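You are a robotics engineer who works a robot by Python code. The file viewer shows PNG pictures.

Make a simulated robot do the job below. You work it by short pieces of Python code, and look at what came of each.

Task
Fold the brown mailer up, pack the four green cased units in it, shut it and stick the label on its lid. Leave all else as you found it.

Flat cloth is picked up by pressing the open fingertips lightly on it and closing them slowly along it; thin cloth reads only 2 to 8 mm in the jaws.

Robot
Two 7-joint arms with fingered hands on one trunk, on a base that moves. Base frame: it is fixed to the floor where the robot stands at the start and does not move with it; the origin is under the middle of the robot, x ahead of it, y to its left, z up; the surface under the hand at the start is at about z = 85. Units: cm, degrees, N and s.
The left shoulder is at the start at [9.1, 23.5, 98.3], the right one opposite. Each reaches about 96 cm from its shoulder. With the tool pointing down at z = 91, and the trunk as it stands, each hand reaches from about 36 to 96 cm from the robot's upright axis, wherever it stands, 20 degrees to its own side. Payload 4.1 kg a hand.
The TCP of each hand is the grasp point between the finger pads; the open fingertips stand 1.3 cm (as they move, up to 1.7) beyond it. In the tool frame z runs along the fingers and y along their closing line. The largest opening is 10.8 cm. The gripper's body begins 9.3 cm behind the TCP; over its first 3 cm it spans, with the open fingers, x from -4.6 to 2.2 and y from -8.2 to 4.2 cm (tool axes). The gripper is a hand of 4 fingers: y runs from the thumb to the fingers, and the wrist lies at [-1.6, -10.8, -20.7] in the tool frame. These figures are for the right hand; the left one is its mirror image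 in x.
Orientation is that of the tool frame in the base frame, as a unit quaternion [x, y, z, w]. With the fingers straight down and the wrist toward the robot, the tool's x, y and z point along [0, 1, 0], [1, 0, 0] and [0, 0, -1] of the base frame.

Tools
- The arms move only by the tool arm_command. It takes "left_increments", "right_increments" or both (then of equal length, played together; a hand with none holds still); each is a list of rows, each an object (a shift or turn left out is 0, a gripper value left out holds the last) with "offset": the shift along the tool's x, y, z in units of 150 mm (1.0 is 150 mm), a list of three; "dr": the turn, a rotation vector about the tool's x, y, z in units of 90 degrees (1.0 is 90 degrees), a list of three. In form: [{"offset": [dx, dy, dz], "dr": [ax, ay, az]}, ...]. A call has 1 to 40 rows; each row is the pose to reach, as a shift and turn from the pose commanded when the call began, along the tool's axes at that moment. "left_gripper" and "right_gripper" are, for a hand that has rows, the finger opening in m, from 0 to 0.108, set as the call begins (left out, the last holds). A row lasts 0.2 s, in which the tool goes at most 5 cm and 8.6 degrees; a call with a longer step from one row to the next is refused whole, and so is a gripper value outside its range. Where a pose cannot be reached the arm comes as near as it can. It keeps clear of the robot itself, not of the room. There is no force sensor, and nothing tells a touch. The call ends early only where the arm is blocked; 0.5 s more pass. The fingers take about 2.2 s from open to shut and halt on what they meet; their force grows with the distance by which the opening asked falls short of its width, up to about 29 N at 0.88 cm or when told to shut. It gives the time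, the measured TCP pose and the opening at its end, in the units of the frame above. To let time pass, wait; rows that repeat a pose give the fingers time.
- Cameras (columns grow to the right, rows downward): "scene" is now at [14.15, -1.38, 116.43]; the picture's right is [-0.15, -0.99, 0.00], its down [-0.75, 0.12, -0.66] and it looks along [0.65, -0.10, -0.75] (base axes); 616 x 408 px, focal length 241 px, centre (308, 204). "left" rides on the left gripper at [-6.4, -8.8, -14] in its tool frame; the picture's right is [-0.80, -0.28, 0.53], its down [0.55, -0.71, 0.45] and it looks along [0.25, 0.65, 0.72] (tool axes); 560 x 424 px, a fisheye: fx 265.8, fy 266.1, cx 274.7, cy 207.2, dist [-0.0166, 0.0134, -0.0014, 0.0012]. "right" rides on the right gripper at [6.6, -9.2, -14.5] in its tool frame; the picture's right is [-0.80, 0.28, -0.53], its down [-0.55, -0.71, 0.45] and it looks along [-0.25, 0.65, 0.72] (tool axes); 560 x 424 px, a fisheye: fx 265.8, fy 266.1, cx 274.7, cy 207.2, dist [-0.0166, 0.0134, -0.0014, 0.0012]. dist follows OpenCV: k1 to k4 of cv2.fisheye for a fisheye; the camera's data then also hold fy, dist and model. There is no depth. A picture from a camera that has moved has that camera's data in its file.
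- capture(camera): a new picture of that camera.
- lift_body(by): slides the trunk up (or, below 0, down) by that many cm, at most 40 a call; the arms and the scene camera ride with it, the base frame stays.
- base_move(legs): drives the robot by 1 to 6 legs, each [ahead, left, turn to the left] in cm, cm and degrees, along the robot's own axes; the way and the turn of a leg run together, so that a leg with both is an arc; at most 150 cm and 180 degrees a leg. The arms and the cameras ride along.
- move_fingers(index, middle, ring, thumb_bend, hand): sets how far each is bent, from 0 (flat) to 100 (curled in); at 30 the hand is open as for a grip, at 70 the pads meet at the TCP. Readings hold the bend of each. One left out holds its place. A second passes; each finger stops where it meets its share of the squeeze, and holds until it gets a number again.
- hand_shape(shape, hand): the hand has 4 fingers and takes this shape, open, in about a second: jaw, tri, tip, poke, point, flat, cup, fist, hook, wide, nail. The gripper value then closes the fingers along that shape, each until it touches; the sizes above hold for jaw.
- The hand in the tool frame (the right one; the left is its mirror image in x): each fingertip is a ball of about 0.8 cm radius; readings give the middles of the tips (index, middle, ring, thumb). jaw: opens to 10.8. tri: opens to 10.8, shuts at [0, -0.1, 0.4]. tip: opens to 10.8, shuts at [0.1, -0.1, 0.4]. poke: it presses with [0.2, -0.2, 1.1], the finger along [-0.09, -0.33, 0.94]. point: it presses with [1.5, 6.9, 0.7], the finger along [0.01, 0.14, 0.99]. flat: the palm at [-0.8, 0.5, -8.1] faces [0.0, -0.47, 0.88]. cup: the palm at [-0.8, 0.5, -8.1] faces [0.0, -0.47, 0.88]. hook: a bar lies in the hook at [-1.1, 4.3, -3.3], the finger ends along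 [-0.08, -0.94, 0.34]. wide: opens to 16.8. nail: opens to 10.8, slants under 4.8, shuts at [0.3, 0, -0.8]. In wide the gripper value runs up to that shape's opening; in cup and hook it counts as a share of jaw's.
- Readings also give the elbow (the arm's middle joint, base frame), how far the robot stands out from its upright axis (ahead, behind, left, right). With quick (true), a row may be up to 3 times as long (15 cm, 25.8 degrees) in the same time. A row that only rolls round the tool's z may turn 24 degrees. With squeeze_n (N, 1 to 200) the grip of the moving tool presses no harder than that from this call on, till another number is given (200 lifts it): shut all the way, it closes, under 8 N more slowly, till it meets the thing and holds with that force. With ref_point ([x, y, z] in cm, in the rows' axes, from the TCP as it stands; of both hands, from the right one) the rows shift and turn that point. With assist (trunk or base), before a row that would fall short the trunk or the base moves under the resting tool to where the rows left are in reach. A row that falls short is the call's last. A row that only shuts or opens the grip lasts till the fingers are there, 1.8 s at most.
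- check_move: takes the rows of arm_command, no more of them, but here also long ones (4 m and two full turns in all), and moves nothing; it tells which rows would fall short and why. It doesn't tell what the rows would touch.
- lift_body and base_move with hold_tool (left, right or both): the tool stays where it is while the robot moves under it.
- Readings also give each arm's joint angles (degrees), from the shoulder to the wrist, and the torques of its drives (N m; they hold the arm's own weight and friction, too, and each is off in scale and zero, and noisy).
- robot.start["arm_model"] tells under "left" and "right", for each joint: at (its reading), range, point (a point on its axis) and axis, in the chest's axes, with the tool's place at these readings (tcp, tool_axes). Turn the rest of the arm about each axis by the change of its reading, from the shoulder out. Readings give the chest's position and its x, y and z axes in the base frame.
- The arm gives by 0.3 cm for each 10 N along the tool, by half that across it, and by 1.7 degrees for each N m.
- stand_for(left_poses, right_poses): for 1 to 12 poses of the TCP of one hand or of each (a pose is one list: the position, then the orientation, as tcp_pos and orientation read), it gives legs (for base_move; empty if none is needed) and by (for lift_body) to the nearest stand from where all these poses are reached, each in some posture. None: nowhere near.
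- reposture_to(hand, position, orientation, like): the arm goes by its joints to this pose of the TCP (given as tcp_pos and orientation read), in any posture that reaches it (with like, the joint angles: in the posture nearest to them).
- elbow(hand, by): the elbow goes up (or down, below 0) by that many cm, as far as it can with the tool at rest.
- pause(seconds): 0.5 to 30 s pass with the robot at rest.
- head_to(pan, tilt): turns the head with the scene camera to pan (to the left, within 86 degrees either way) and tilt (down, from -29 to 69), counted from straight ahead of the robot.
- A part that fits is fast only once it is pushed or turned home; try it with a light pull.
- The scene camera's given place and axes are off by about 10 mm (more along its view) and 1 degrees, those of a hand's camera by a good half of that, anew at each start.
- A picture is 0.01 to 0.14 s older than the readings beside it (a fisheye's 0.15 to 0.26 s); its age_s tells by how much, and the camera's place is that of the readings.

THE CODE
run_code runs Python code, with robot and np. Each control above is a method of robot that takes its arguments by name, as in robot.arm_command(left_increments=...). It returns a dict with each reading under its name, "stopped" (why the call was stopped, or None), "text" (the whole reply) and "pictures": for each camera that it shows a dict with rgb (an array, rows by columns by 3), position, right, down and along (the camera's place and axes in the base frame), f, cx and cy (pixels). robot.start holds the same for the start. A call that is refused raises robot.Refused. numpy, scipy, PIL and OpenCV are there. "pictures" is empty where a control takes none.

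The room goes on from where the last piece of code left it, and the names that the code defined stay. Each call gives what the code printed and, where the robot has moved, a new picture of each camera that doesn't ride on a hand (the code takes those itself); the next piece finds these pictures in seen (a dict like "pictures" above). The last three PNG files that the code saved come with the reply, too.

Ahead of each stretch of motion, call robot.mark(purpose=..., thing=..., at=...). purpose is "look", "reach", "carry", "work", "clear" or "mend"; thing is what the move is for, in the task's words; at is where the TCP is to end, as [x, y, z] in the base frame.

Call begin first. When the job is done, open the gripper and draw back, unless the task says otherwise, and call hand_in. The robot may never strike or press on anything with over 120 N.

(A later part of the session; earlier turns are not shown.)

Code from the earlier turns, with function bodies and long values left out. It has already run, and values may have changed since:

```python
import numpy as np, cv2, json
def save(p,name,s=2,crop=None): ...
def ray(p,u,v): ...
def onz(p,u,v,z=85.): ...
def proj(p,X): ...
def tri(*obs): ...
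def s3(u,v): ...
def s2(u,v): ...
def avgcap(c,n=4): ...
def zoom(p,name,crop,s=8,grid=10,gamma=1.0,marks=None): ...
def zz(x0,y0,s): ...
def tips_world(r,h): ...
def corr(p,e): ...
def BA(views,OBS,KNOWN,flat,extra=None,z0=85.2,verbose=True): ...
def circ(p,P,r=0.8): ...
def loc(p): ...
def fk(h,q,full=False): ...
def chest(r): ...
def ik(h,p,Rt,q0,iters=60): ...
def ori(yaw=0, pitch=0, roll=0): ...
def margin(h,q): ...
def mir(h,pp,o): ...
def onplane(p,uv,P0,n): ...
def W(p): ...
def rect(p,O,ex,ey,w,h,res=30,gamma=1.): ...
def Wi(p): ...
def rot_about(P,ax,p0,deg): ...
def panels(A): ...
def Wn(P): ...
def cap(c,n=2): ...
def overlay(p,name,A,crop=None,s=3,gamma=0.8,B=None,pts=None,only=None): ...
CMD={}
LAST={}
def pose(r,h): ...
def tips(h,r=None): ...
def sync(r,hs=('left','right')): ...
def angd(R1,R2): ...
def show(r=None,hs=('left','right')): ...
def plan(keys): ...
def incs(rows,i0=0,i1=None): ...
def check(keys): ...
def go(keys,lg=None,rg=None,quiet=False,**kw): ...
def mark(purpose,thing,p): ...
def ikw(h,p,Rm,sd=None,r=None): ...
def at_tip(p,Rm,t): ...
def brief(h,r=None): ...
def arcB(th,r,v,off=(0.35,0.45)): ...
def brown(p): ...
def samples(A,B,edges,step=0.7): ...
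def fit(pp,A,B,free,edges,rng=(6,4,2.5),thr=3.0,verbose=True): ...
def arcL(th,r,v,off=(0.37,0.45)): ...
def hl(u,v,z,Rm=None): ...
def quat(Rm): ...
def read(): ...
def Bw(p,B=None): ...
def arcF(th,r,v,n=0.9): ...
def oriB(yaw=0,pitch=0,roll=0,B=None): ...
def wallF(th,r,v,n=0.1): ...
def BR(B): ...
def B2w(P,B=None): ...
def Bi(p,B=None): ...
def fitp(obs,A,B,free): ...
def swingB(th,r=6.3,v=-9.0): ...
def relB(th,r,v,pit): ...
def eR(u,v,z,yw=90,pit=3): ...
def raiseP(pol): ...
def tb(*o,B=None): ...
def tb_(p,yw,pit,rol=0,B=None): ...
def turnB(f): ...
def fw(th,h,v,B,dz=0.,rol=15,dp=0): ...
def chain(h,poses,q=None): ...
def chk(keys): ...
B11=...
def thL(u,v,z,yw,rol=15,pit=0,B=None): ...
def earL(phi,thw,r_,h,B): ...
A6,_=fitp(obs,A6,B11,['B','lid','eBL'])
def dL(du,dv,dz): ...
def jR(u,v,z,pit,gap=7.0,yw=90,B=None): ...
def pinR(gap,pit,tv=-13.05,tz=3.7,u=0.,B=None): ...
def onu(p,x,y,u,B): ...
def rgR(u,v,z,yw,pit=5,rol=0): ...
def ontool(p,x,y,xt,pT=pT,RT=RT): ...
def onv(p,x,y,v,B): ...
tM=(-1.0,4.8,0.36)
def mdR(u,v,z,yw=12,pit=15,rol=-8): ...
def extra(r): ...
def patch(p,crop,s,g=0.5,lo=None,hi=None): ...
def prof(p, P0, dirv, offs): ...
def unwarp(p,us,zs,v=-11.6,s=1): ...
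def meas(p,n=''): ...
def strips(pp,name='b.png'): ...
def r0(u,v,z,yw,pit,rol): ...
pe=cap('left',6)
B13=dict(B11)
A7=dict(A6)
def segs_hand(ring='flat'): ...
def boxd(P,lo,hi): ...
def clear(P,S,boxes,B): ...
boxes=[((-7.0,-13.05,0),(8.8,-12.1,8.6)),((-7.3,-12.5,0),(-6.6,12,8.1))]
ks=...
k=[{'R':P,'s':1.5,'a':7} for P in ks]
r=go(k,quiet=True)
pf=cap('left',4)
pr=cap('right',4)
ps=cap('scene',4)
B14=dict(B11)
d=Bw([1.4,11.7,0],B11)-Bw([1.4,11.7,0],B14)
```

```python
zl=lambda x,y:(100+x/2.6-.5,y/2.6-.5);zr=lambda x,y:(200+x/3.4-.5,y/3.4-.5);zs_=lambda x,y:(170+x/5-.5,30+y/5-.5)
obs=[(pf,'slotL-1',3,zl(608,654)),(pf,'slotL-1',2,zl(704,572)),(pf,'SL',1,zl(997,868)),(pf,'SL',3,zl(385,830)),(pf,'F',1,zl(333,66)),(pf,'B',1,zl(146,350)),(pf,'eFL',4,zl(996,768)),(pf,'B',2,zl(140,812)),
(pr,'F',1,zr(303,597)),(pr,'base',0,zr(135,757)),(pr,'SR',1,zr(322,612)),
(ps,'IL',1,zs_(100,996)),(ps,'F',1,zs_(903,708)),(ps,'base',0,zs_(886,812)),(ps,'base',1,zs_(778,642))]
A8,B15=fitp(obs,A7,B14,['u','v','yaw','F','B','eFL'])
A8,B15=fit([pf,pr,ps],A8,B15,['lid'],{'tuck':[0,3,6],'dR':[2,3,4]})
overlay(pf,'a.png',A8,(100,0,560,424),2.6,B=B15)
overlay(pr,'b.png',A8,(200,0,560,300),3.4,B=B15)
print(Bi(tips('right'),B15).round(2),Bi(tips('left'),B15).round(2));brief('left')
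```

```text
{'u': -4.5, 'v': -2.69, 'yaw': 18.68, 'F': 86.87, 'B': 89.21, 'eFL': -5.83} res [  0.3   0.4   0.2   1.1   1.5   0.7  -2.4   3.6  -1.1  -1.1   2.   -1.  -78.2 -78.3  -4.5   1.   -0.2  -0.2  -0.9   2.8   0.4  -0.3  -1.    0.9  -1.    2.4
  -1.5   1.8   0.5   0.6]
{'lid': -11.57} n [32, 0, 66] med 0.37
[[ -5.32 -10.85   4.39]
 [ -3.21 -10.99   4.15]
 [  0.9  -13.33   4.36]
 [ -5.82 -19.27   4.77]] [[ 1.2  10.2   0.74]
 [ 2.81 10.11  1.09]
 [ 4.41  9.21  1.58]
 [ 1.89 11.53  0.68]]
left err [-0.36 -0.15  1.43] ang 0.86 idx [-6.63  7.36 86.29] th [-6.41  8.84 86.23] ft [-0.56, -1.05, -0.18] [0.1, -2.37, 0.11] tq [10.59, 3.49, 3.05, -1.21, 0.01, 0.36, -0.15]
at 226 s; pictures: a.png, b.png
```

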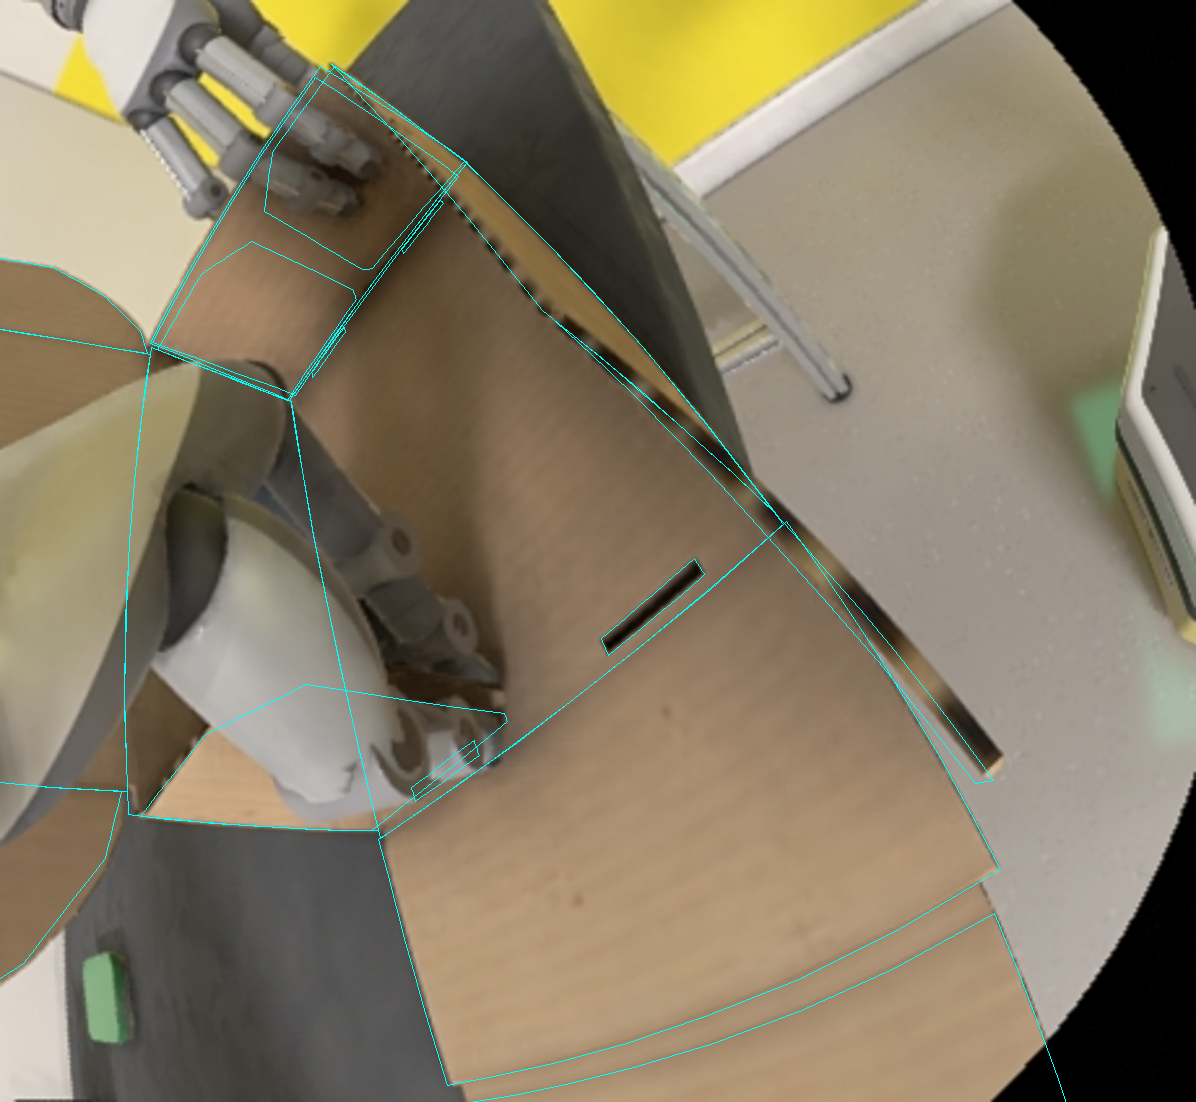

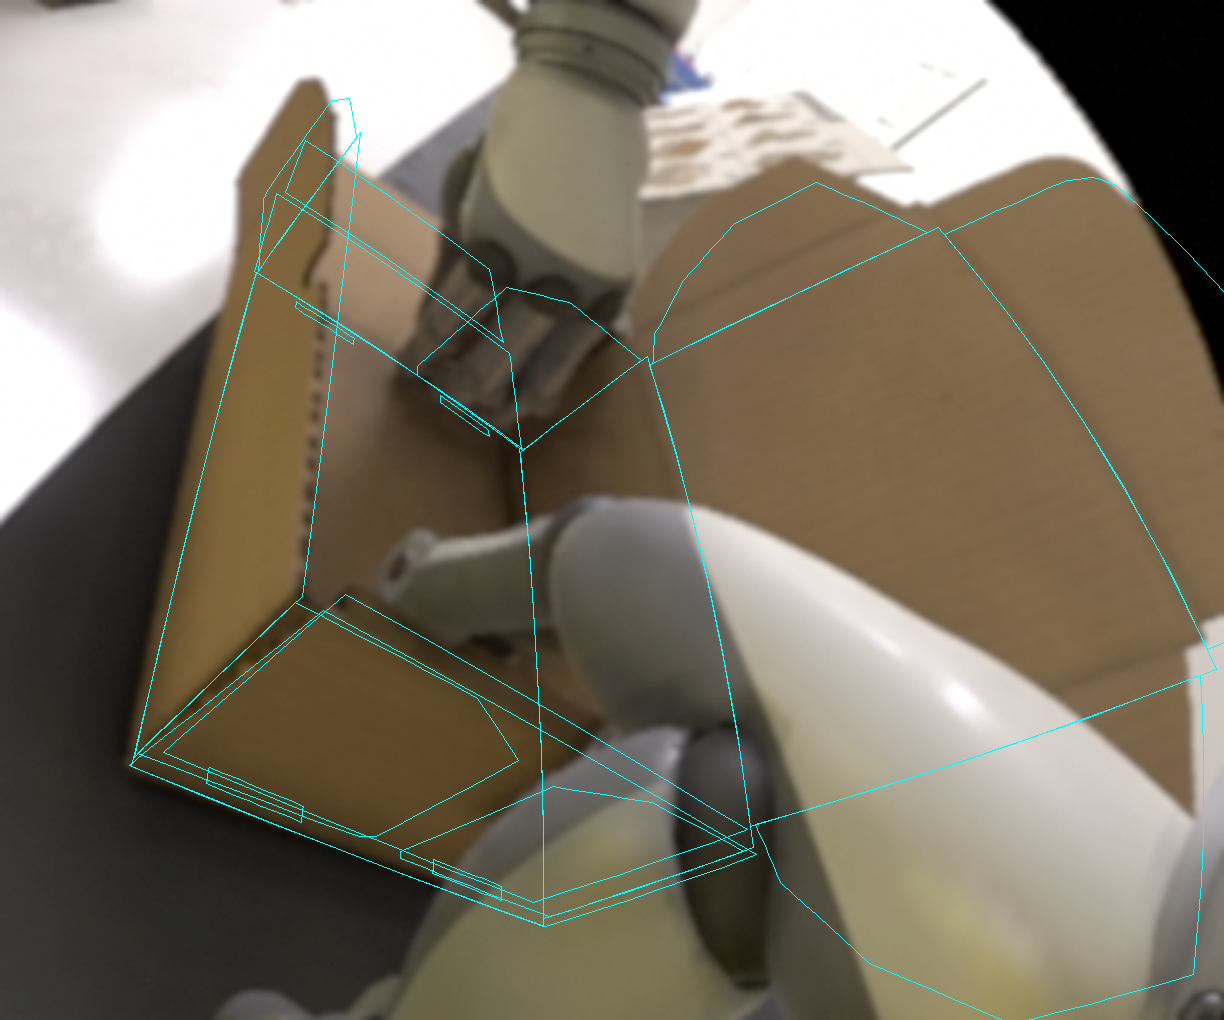

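```python
mark('mend','brown mailer: right wall',CMD['right'][0])
r=robot.move_fingers(ring=100,hand='right');LAST['r']=r
r=robot.pause(seconds=0.7);LAST['r']=r
brief('right');print(Bi(tips('right'),B15).round(2),r['right_bend'],r['right_fingertips'],extra(r))
pf=cap('left',4);pr=cap('right',4);ps=cap('scene',4)
overlay(pf,'a.png',A8,(100,0,400,260),4,B=B15)
overlay(pr,'b.png',A8,(200,0,560,300),3.4,B=B15)
overlay(ps,'c.png',None,(310,110,410,210),10,B=B15,pts=tips('right'))
```

```text
right err [ 0.41 -0.34  0.3 ] ang 3.98 idx [ -6.51 -14.57  89.81] th [ -3.94 -22.48  90.34] ft [1.33, 5.99, 0.25] [-0.1, -2.22, 0.22] tq [20.33, 1.57, 8.57, 5.74, 1.96, -0.93, -0.99]
[[ -5.71 -10.61   4.26]
 [ -3.55 -10.72   4.21]
 [ -0.09 -13.94   4.26]
 [ -5.81 -18.92   4.79]] [33.0, 30.0, 44.0, 58.0] [[1.33, 5.99, 0.25], [-0.81, 6.28, 0.32], [-4.8, 3.75, 0.5], [-0.1, -2.22, 0.22]] []
at 228 s; pictures: scene, a.png, b.png, c.png
```

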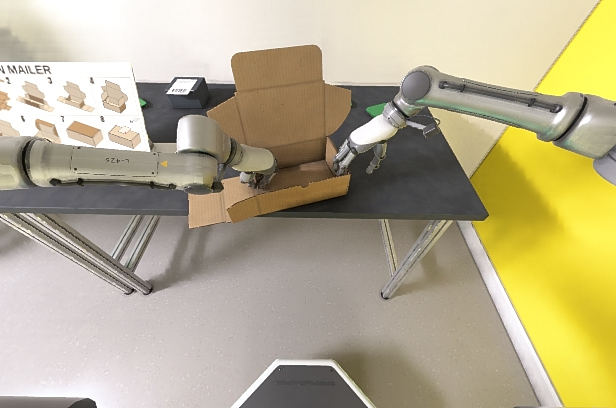

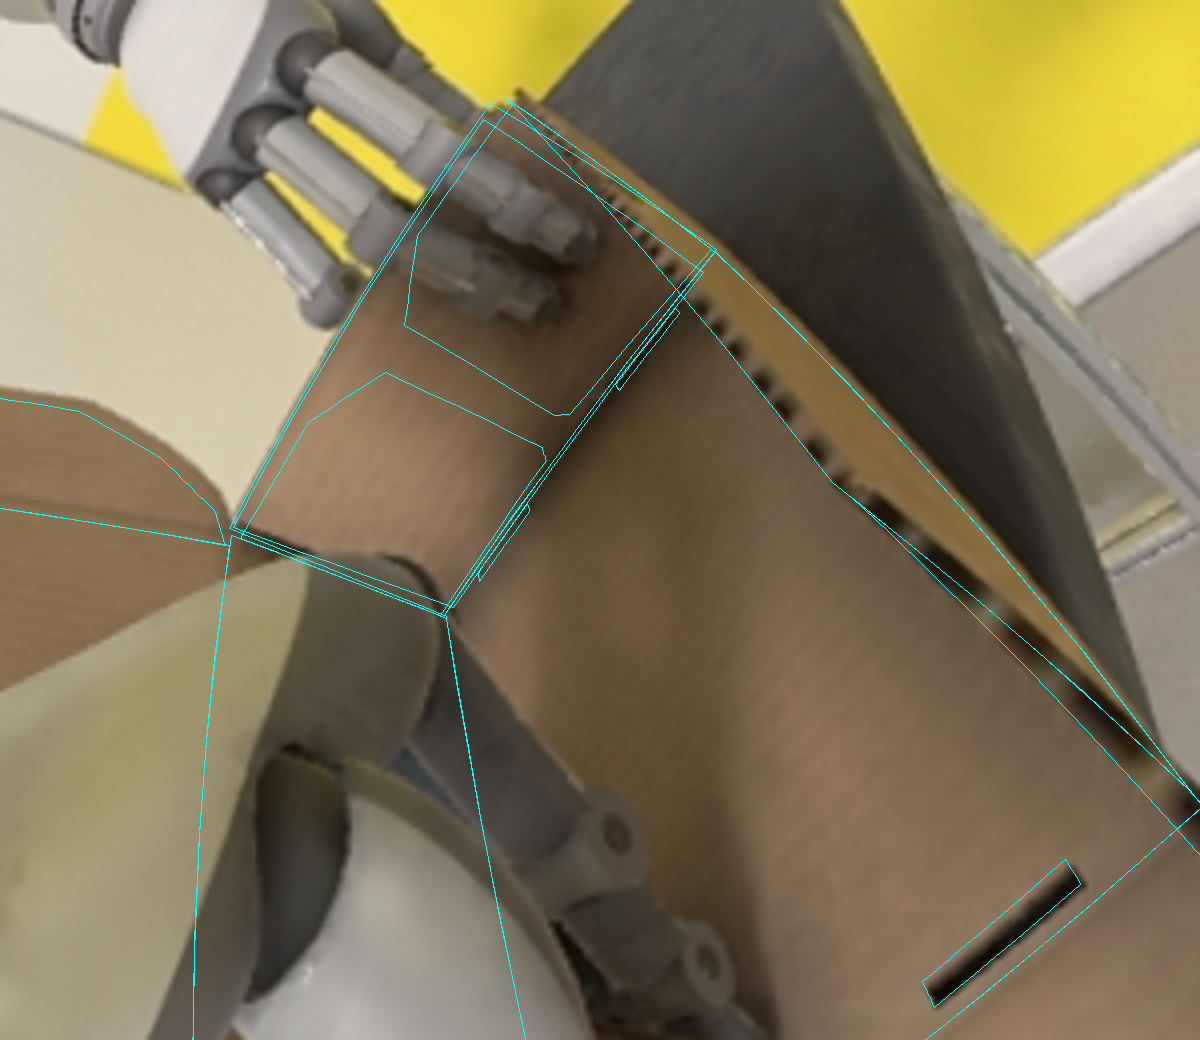

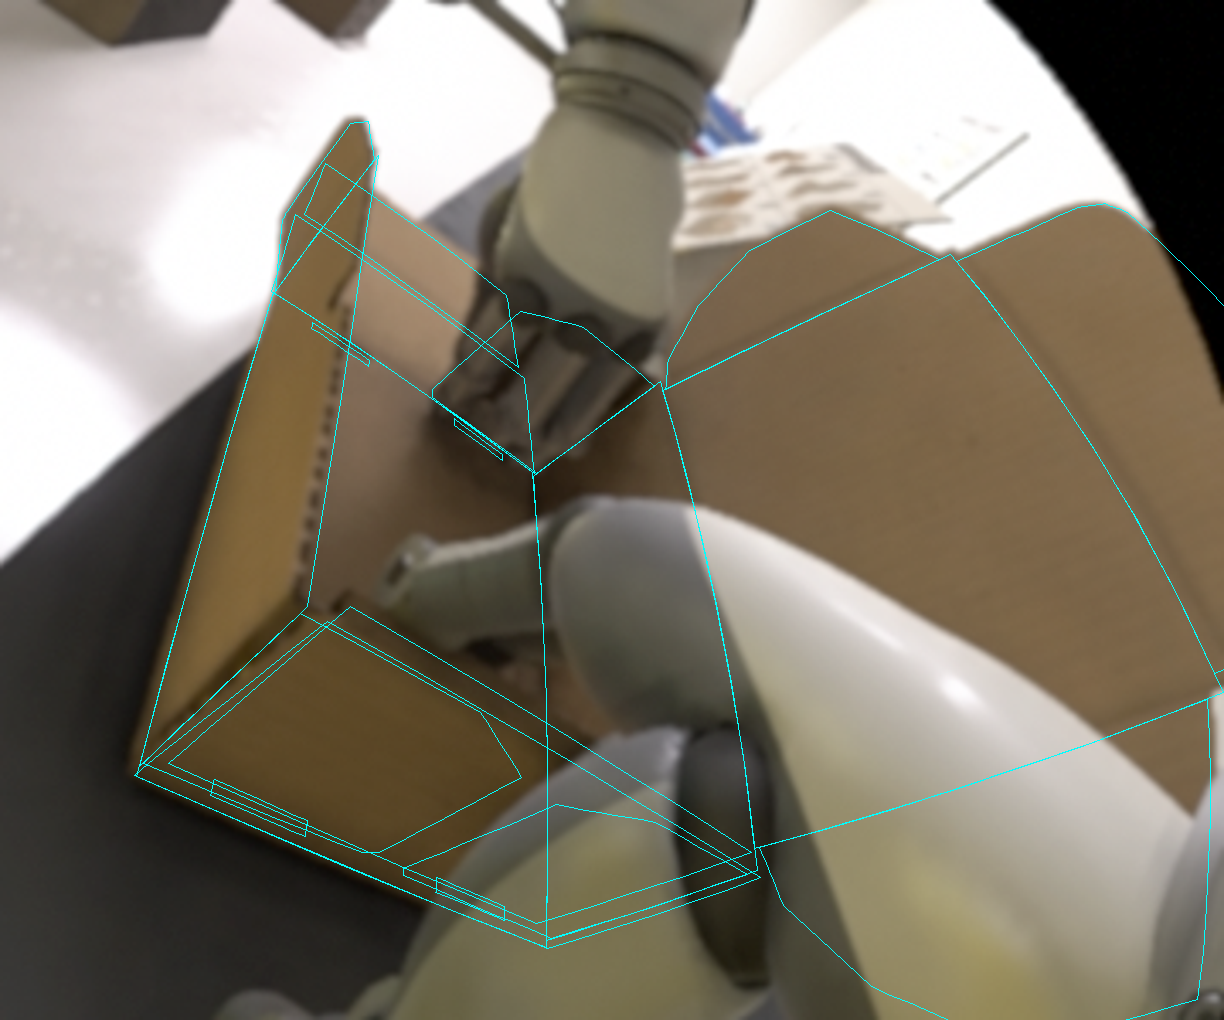

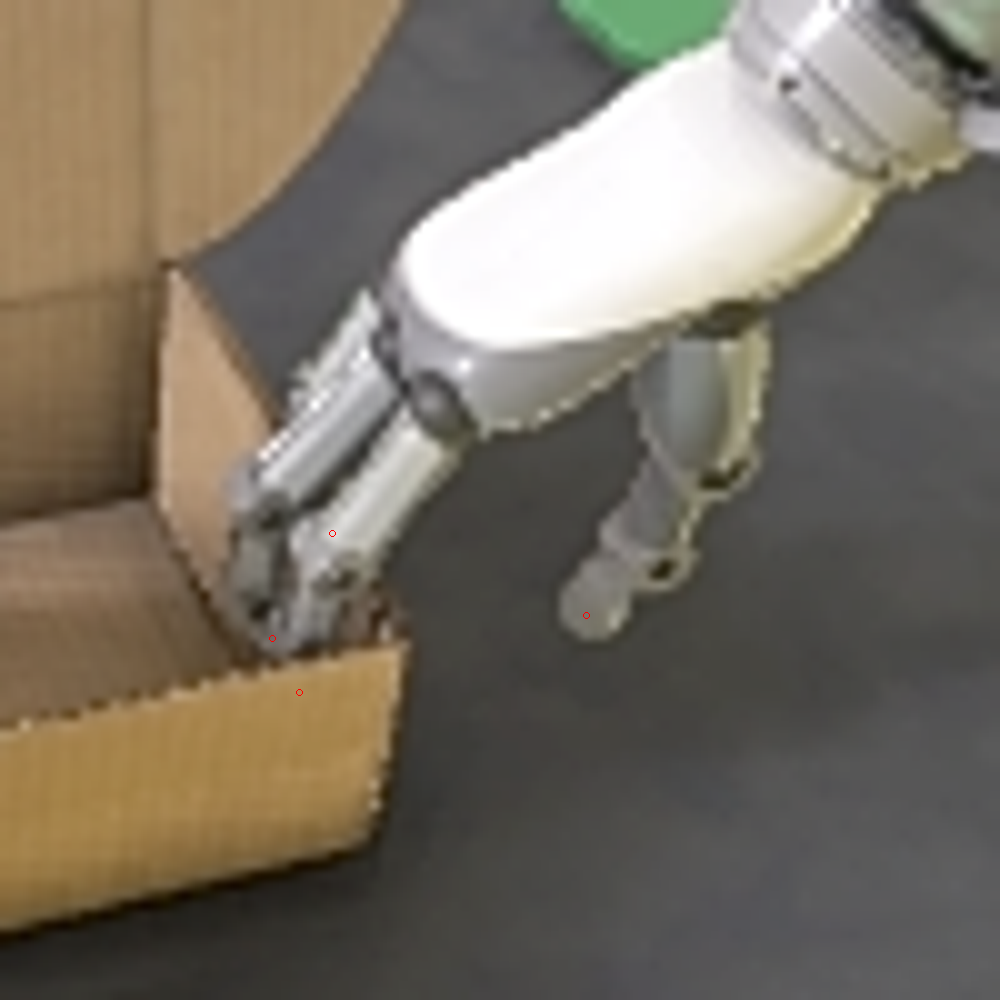

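```python
r=robot.pause(seconds=0.5);LAST['r']=r
brief('right');print(Bi(tips('right'),B15).round(2),r['right_bend'],r['right_fingertips'],extra(r))
pf=cap('left',4);pr=cap('right',4);ps=cap('scene',4)
overlay(pf,'a.png',A8,(100,0,400,260),4,B=B15)
overlay(ps,'c.png',None,(310,110,410,210),10,B=B15,pts=tips('right'))
```

```text
right err [ 0.39 -0.36  0.28] ang 4.18 idx [ -6.58 -14.48  89.77] th [ -3.97 -22.5   90.32] ft [1.4, 6.1, 0.26] [-0.1, -2.22, 0.22] tq [21.38, 0.52, 8.24, 5.18, 1.8, -0.97, -1.06]
[[ -5.74 -10.5    4.22]
 [ -3.73 -10.69   4.14]
 [ -0.21 -14.3    4.26]
 [ -5.84 -18.94   4.77]] [32.0, 30.0, 46.0, 58.0] [[1.4, 6.1, 0.26], [-0.61, 6.3, 0.35], [-4.75, 3.42, 0.46], [-0.1, -2.22, 0.22]] []
at 228 s; pictures: scene, a.png, c.png
```

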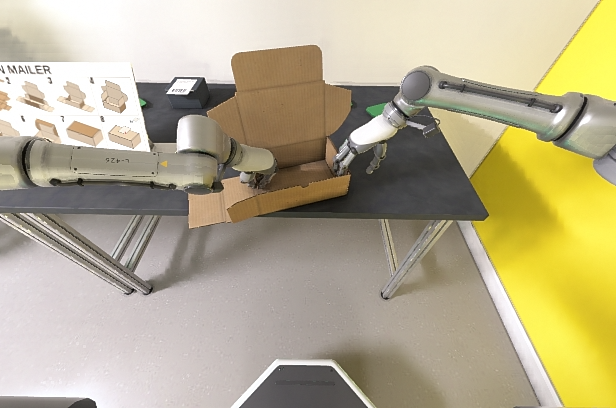

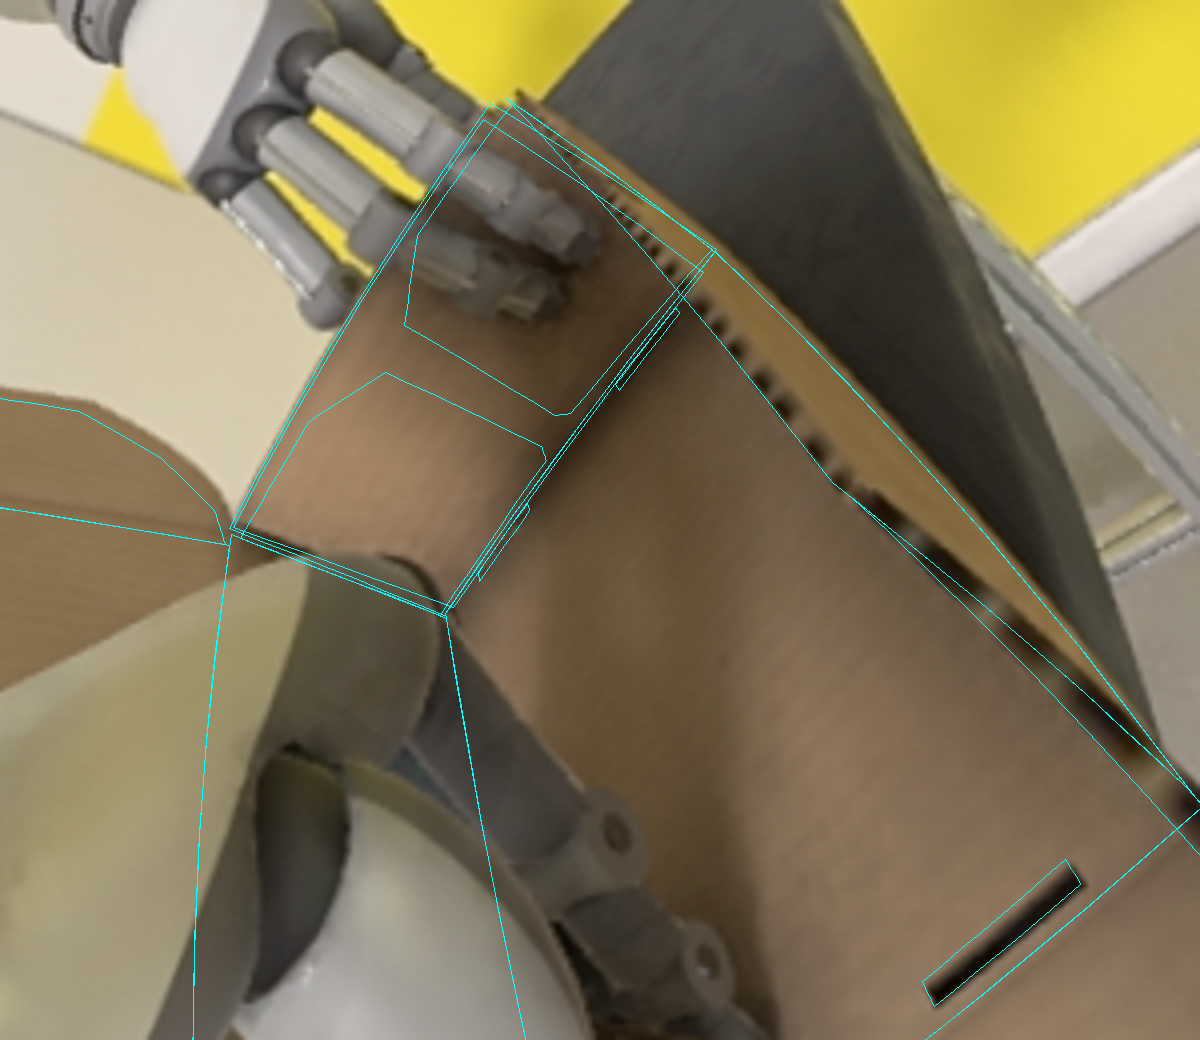

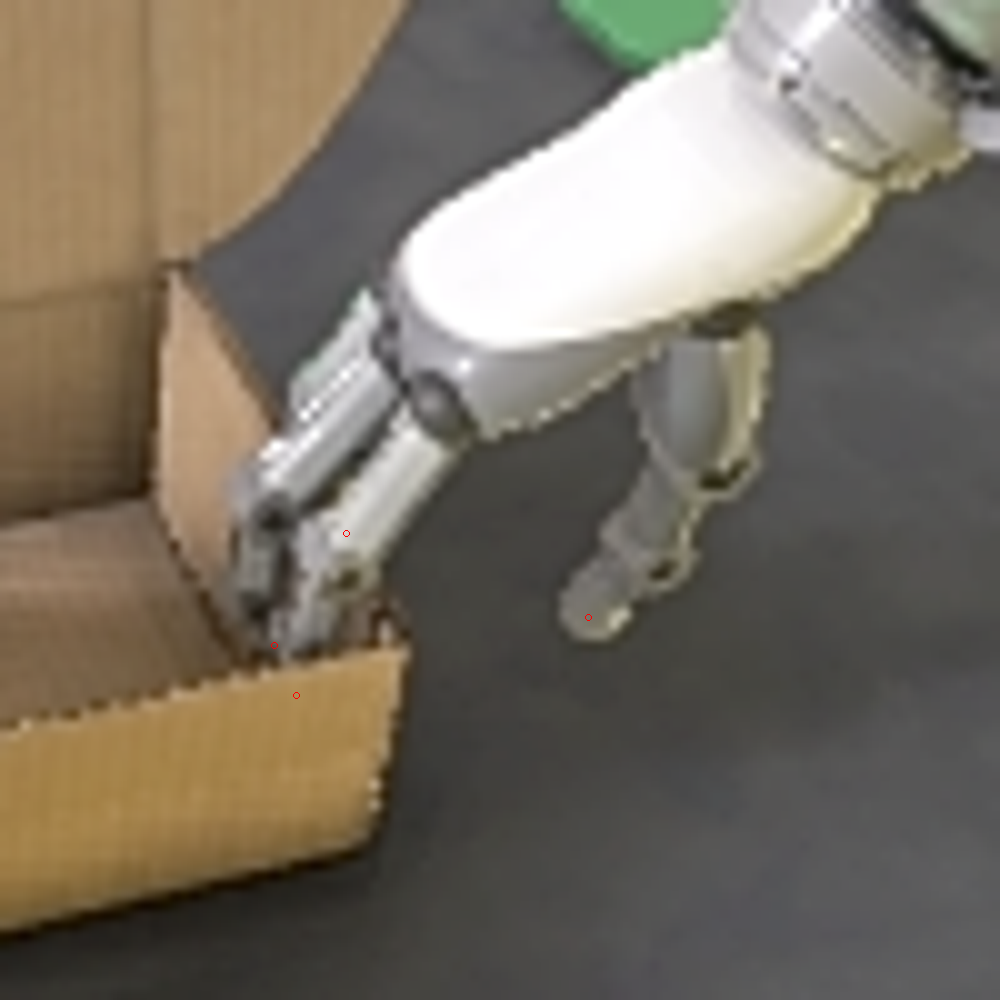

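```python
def md(u,v,z,yw,pit,rol,B=None,t=None):
    B=B or B15
    return at_tip(Bw([u,v,z],B),oriB(yw,pit,rol,B),tM if t is None else t)
print(Bi(CMD['right'][0]+CMD['right'][1]@np.array(tM),B15))
k=[{'R':md(-3.4,-11.2,4.6,91,-5,0),'s':0.6,'a':3}]
print(chk(k))
r=go(k,quiet=True)
r=robot.pause(seconds=1.0);LAST['r']=r
brief('right');print(Bi(tips('right'),B15).round(2),r['right_bend'],r['right_fingertips'],extra(r))
pf=cap('left',4);pr=cap('right',4);ps=cap('scene',4)
overlay(pf,'a.png',A8,(100,0,400,260),4,B=B15)
overlay(ps,'c.png',None,(310,110,410,210),10,B=B15,pts=tips('right'))
```

```text
[ -4.2  -11.67   3.8 ]
OK
right err [ 0.23 -0.56  0.42] ang 4.23 idx [ -6.11 -14.39  90.81] th [ -2.55 -21.87  91.27] ft [1.3, 5.96, 0.13] [-0.1, -2.22, 0.22] tq [21.91, -2.53, 9.52, 6.3, 2.57, 0.04, -1.01]
[[ -5.28 -10.57   5.26]
 [ -3.22 -10.66   5.  ]
 [ -0.14 -14.56   5.41]
 [ -4.29 -18.8    5.72]] [33.0, 31.0, 56.0, 53.0] [[1.3, 5.96, 0.13], [-0.75, 5.99, 0.44], [-4.03, 2.24, 0.34], [-0.1, -2.22, 0.22]] []
at 231 s; pictures: scene, a.png, c.png
```

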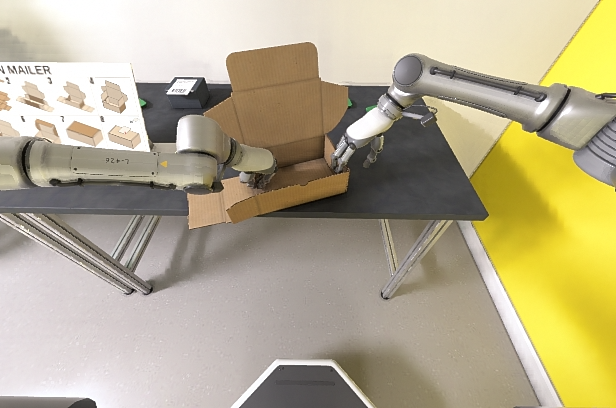

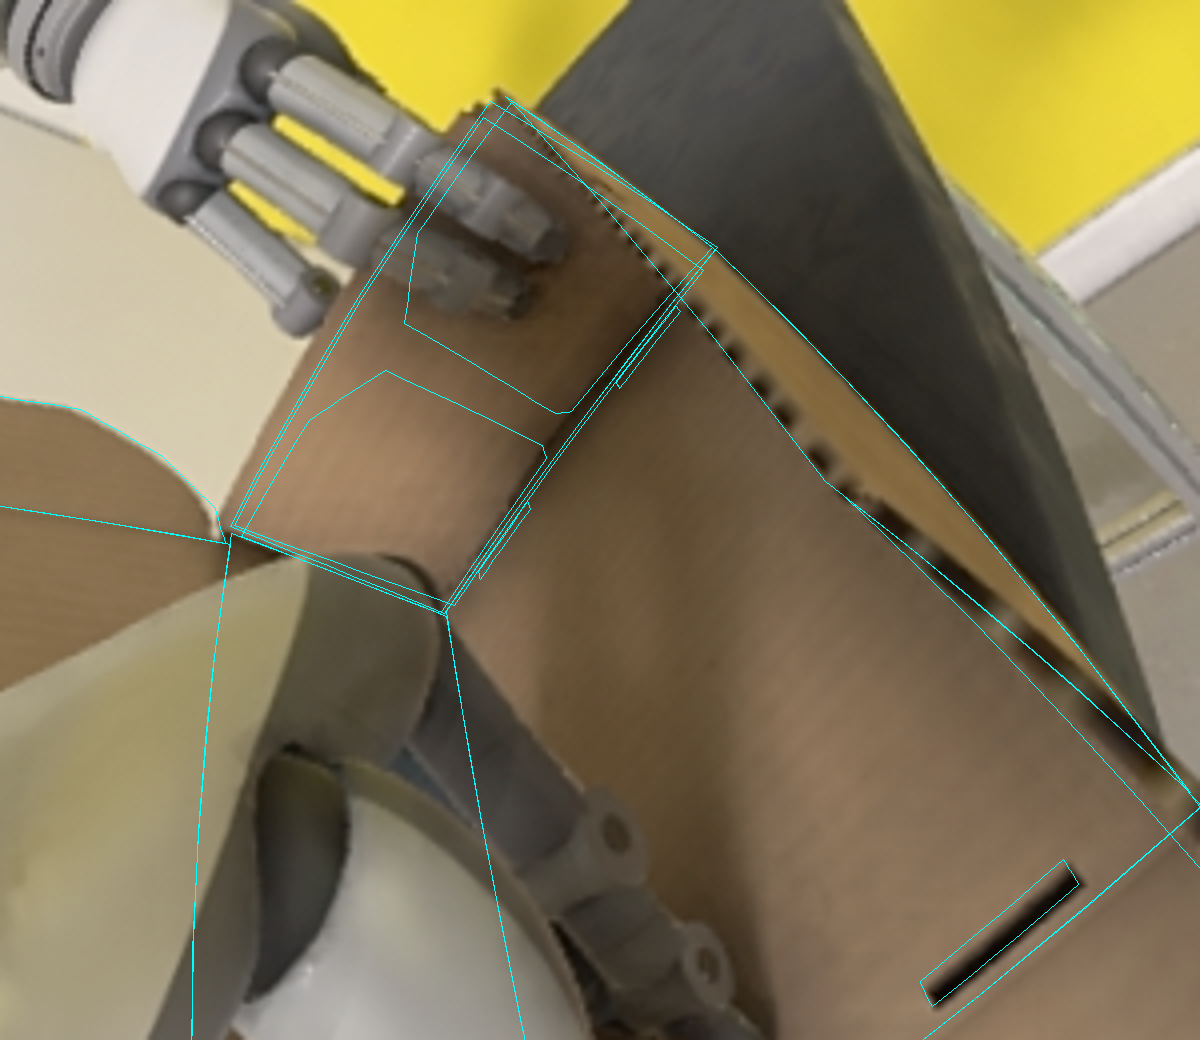

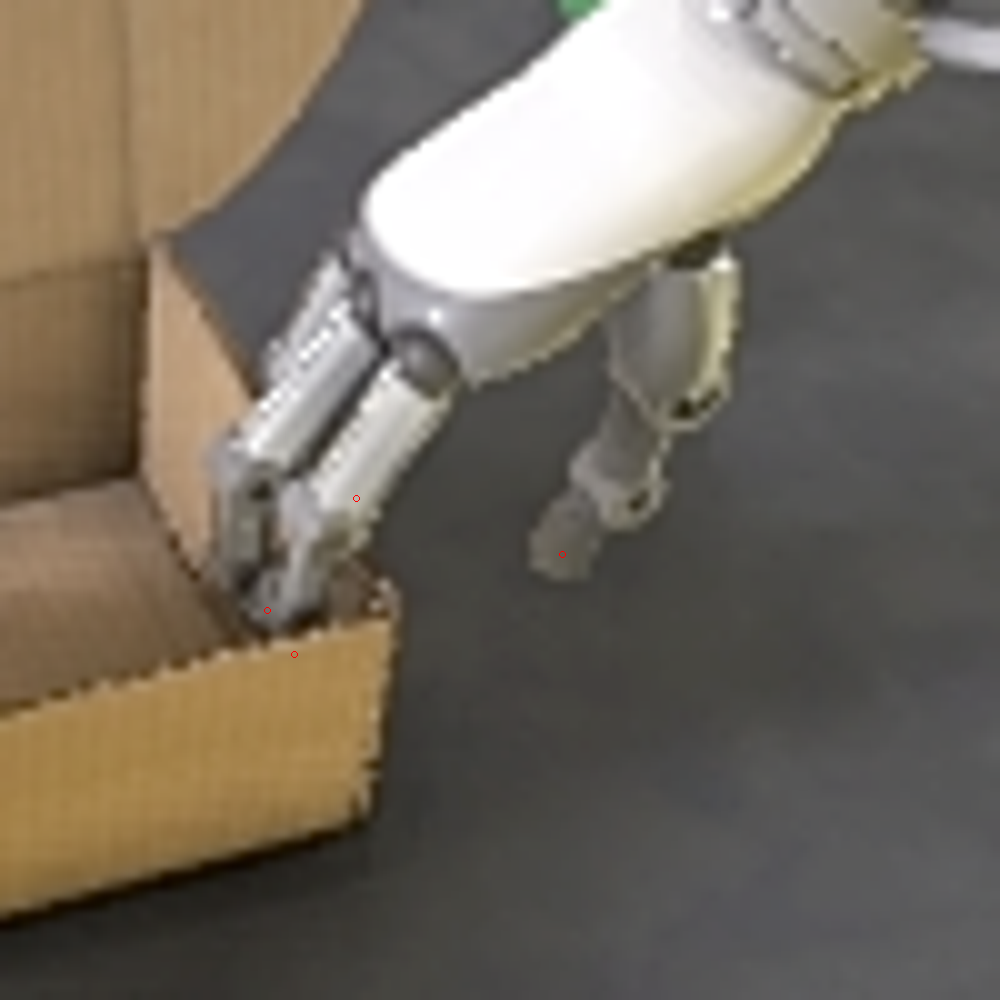

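```python
r=robot.move_fingers(index=27,middle=26,ring=100,hand='right');LAST['r']=r
brief('right');print(Bi(tips('right'),B15).round(2),r['right_bend'],r['right_fingertips'],extra(r))
pf=cap('left',4);pr=cap('right',4);ps=cap('scene',4)
overlay(pf,'a.png',A8,(100,0,400,260),4,B=B15)
overlay(ps,'c.png',None,(310,110,410,210),10,B=B15,pts=tips('right'))
```

```text
right err [-0.17  0.07  0.13] ang 0.62 idx [ -6.87 -13.75  90.33] th [ -2.82 -21.2   91.02] ft [1.29, 6.17, 0.22] [-0.1, -2.22, 0.22] tq [23.95, 8.21, 9.95, -0.59, -0.37, -0.22, -0.11]
[[ -5.79  -9.72   4.78]
 [ -3.73  -9.13   4.59]
 [ -1.62 -16.23   6.17]
 [ -4.33 -18.07   5.47]] [31.0, 27.0, 74.0, 58.0] [[1.29, 6.17, 0.22], [-0.77, 6.76, 0.36], [-2.83, -0.46, -0.61], [-0.1, -2.22, 0.22]] []
at 232 s; pictures: scene, a.png, c.png
```

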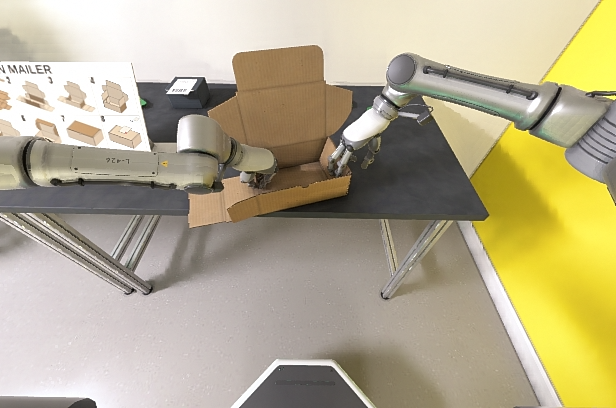

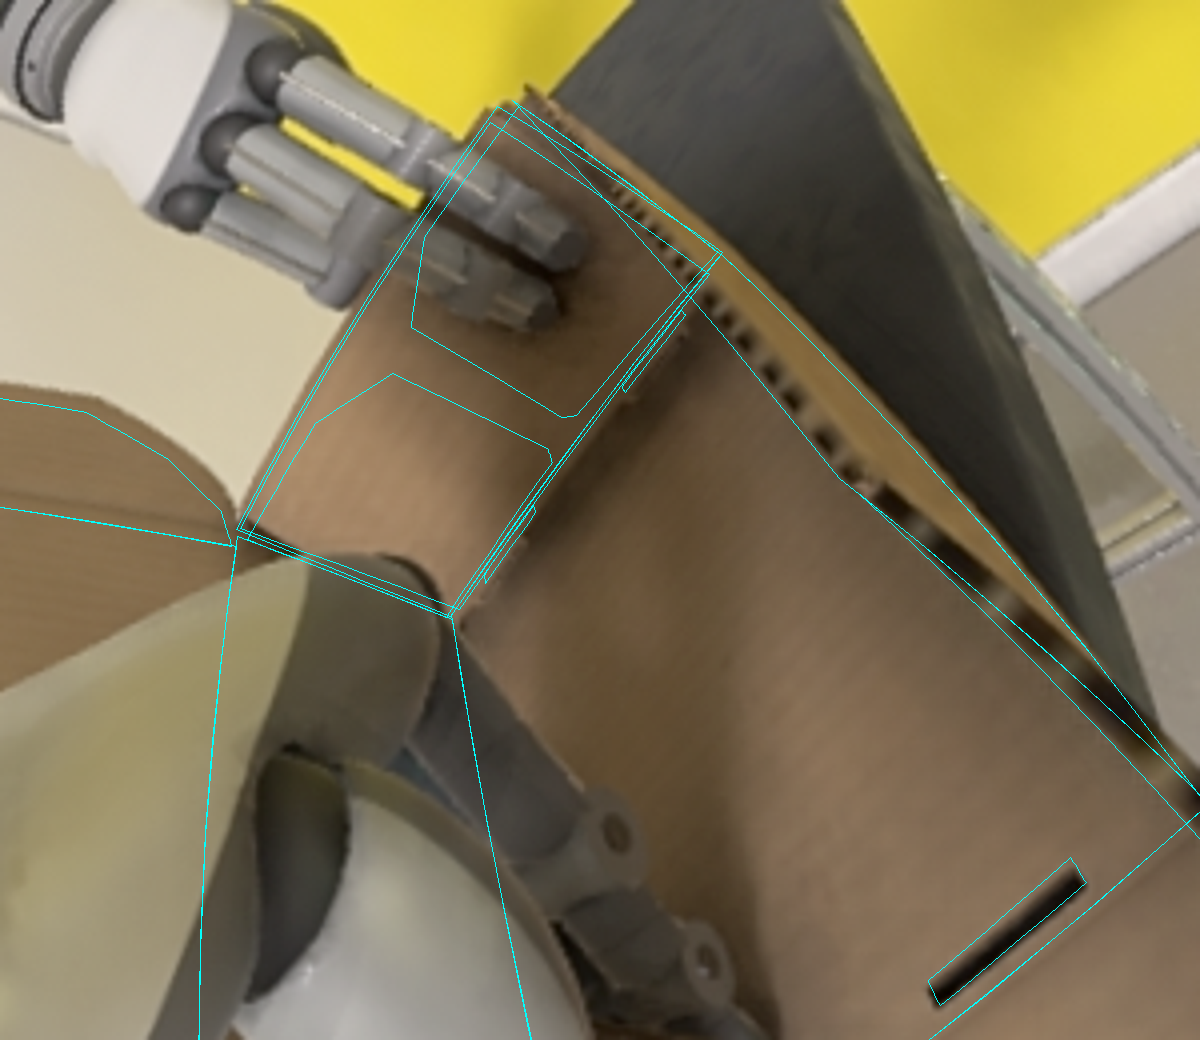

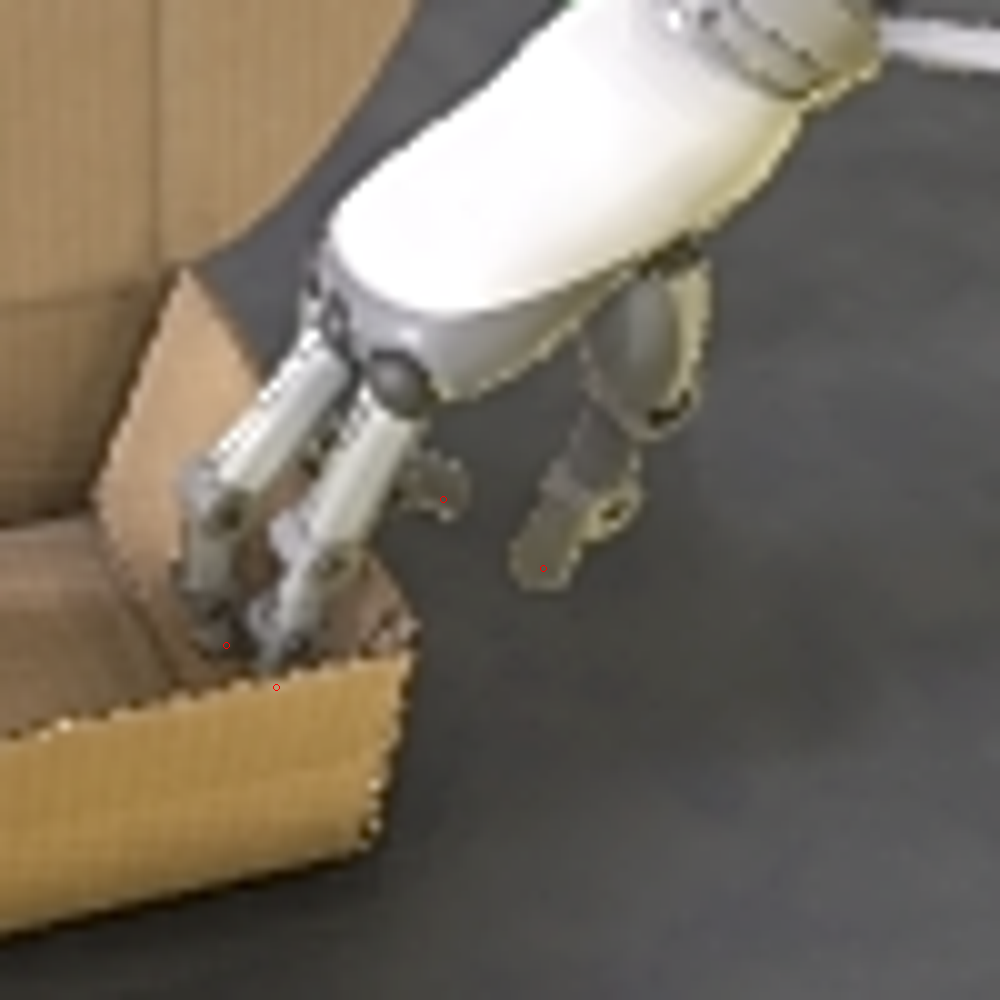

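```python
r=robot.pause(seconds=0.5);LAST['r']=r
brief('right');print(Bi(tips('right'),B15).round(2),r['right_bend'],r['right_fingertips'],extra(r))
pf=cap('left',6);pr=cap('right',6);ps=cap('scene',6)
overlay(pf,'a.png',None,(100,0,260,140),7,B=B15,pts=tips('right'))
overlay(pr,'b.png',None,(240,120,440,330),5.5,B=B15,pts=tips('right'),gamma=0.6)
overlay(ps,'c.png',None,(320,120,390,190),14,B=B15,pts=tips('right'))
```

```text
right err [-0.2   0.02  0.14] ang 0.60 idx [ -7.21 -12.6   90.72] th [ -2.85 -21.25  91.04] ft [1.18, 7.37, -0.3] [-0.1, -2.22, 0.22] tq [24.23, 7.75, 10.73, -0.89, -0.25, 0.05, -0.14]
[[ -5.74  -8.53   5.17]
 [ -3.77  -8.93   4.66]
 [ -1.77 -16.71   6.52]
 [ -4.38 -18.12   5.49]] [25.0, 26.0, 76.0, 58.0] [[1.18, 7.37, -0.3], [-0.78, 7.0, 0.26], [-2.73, -0.93, -0.91], [-0.1, -2.22, 0.22]] []
at 233 s; pictures: scene, a.png, b.png, c.png
```

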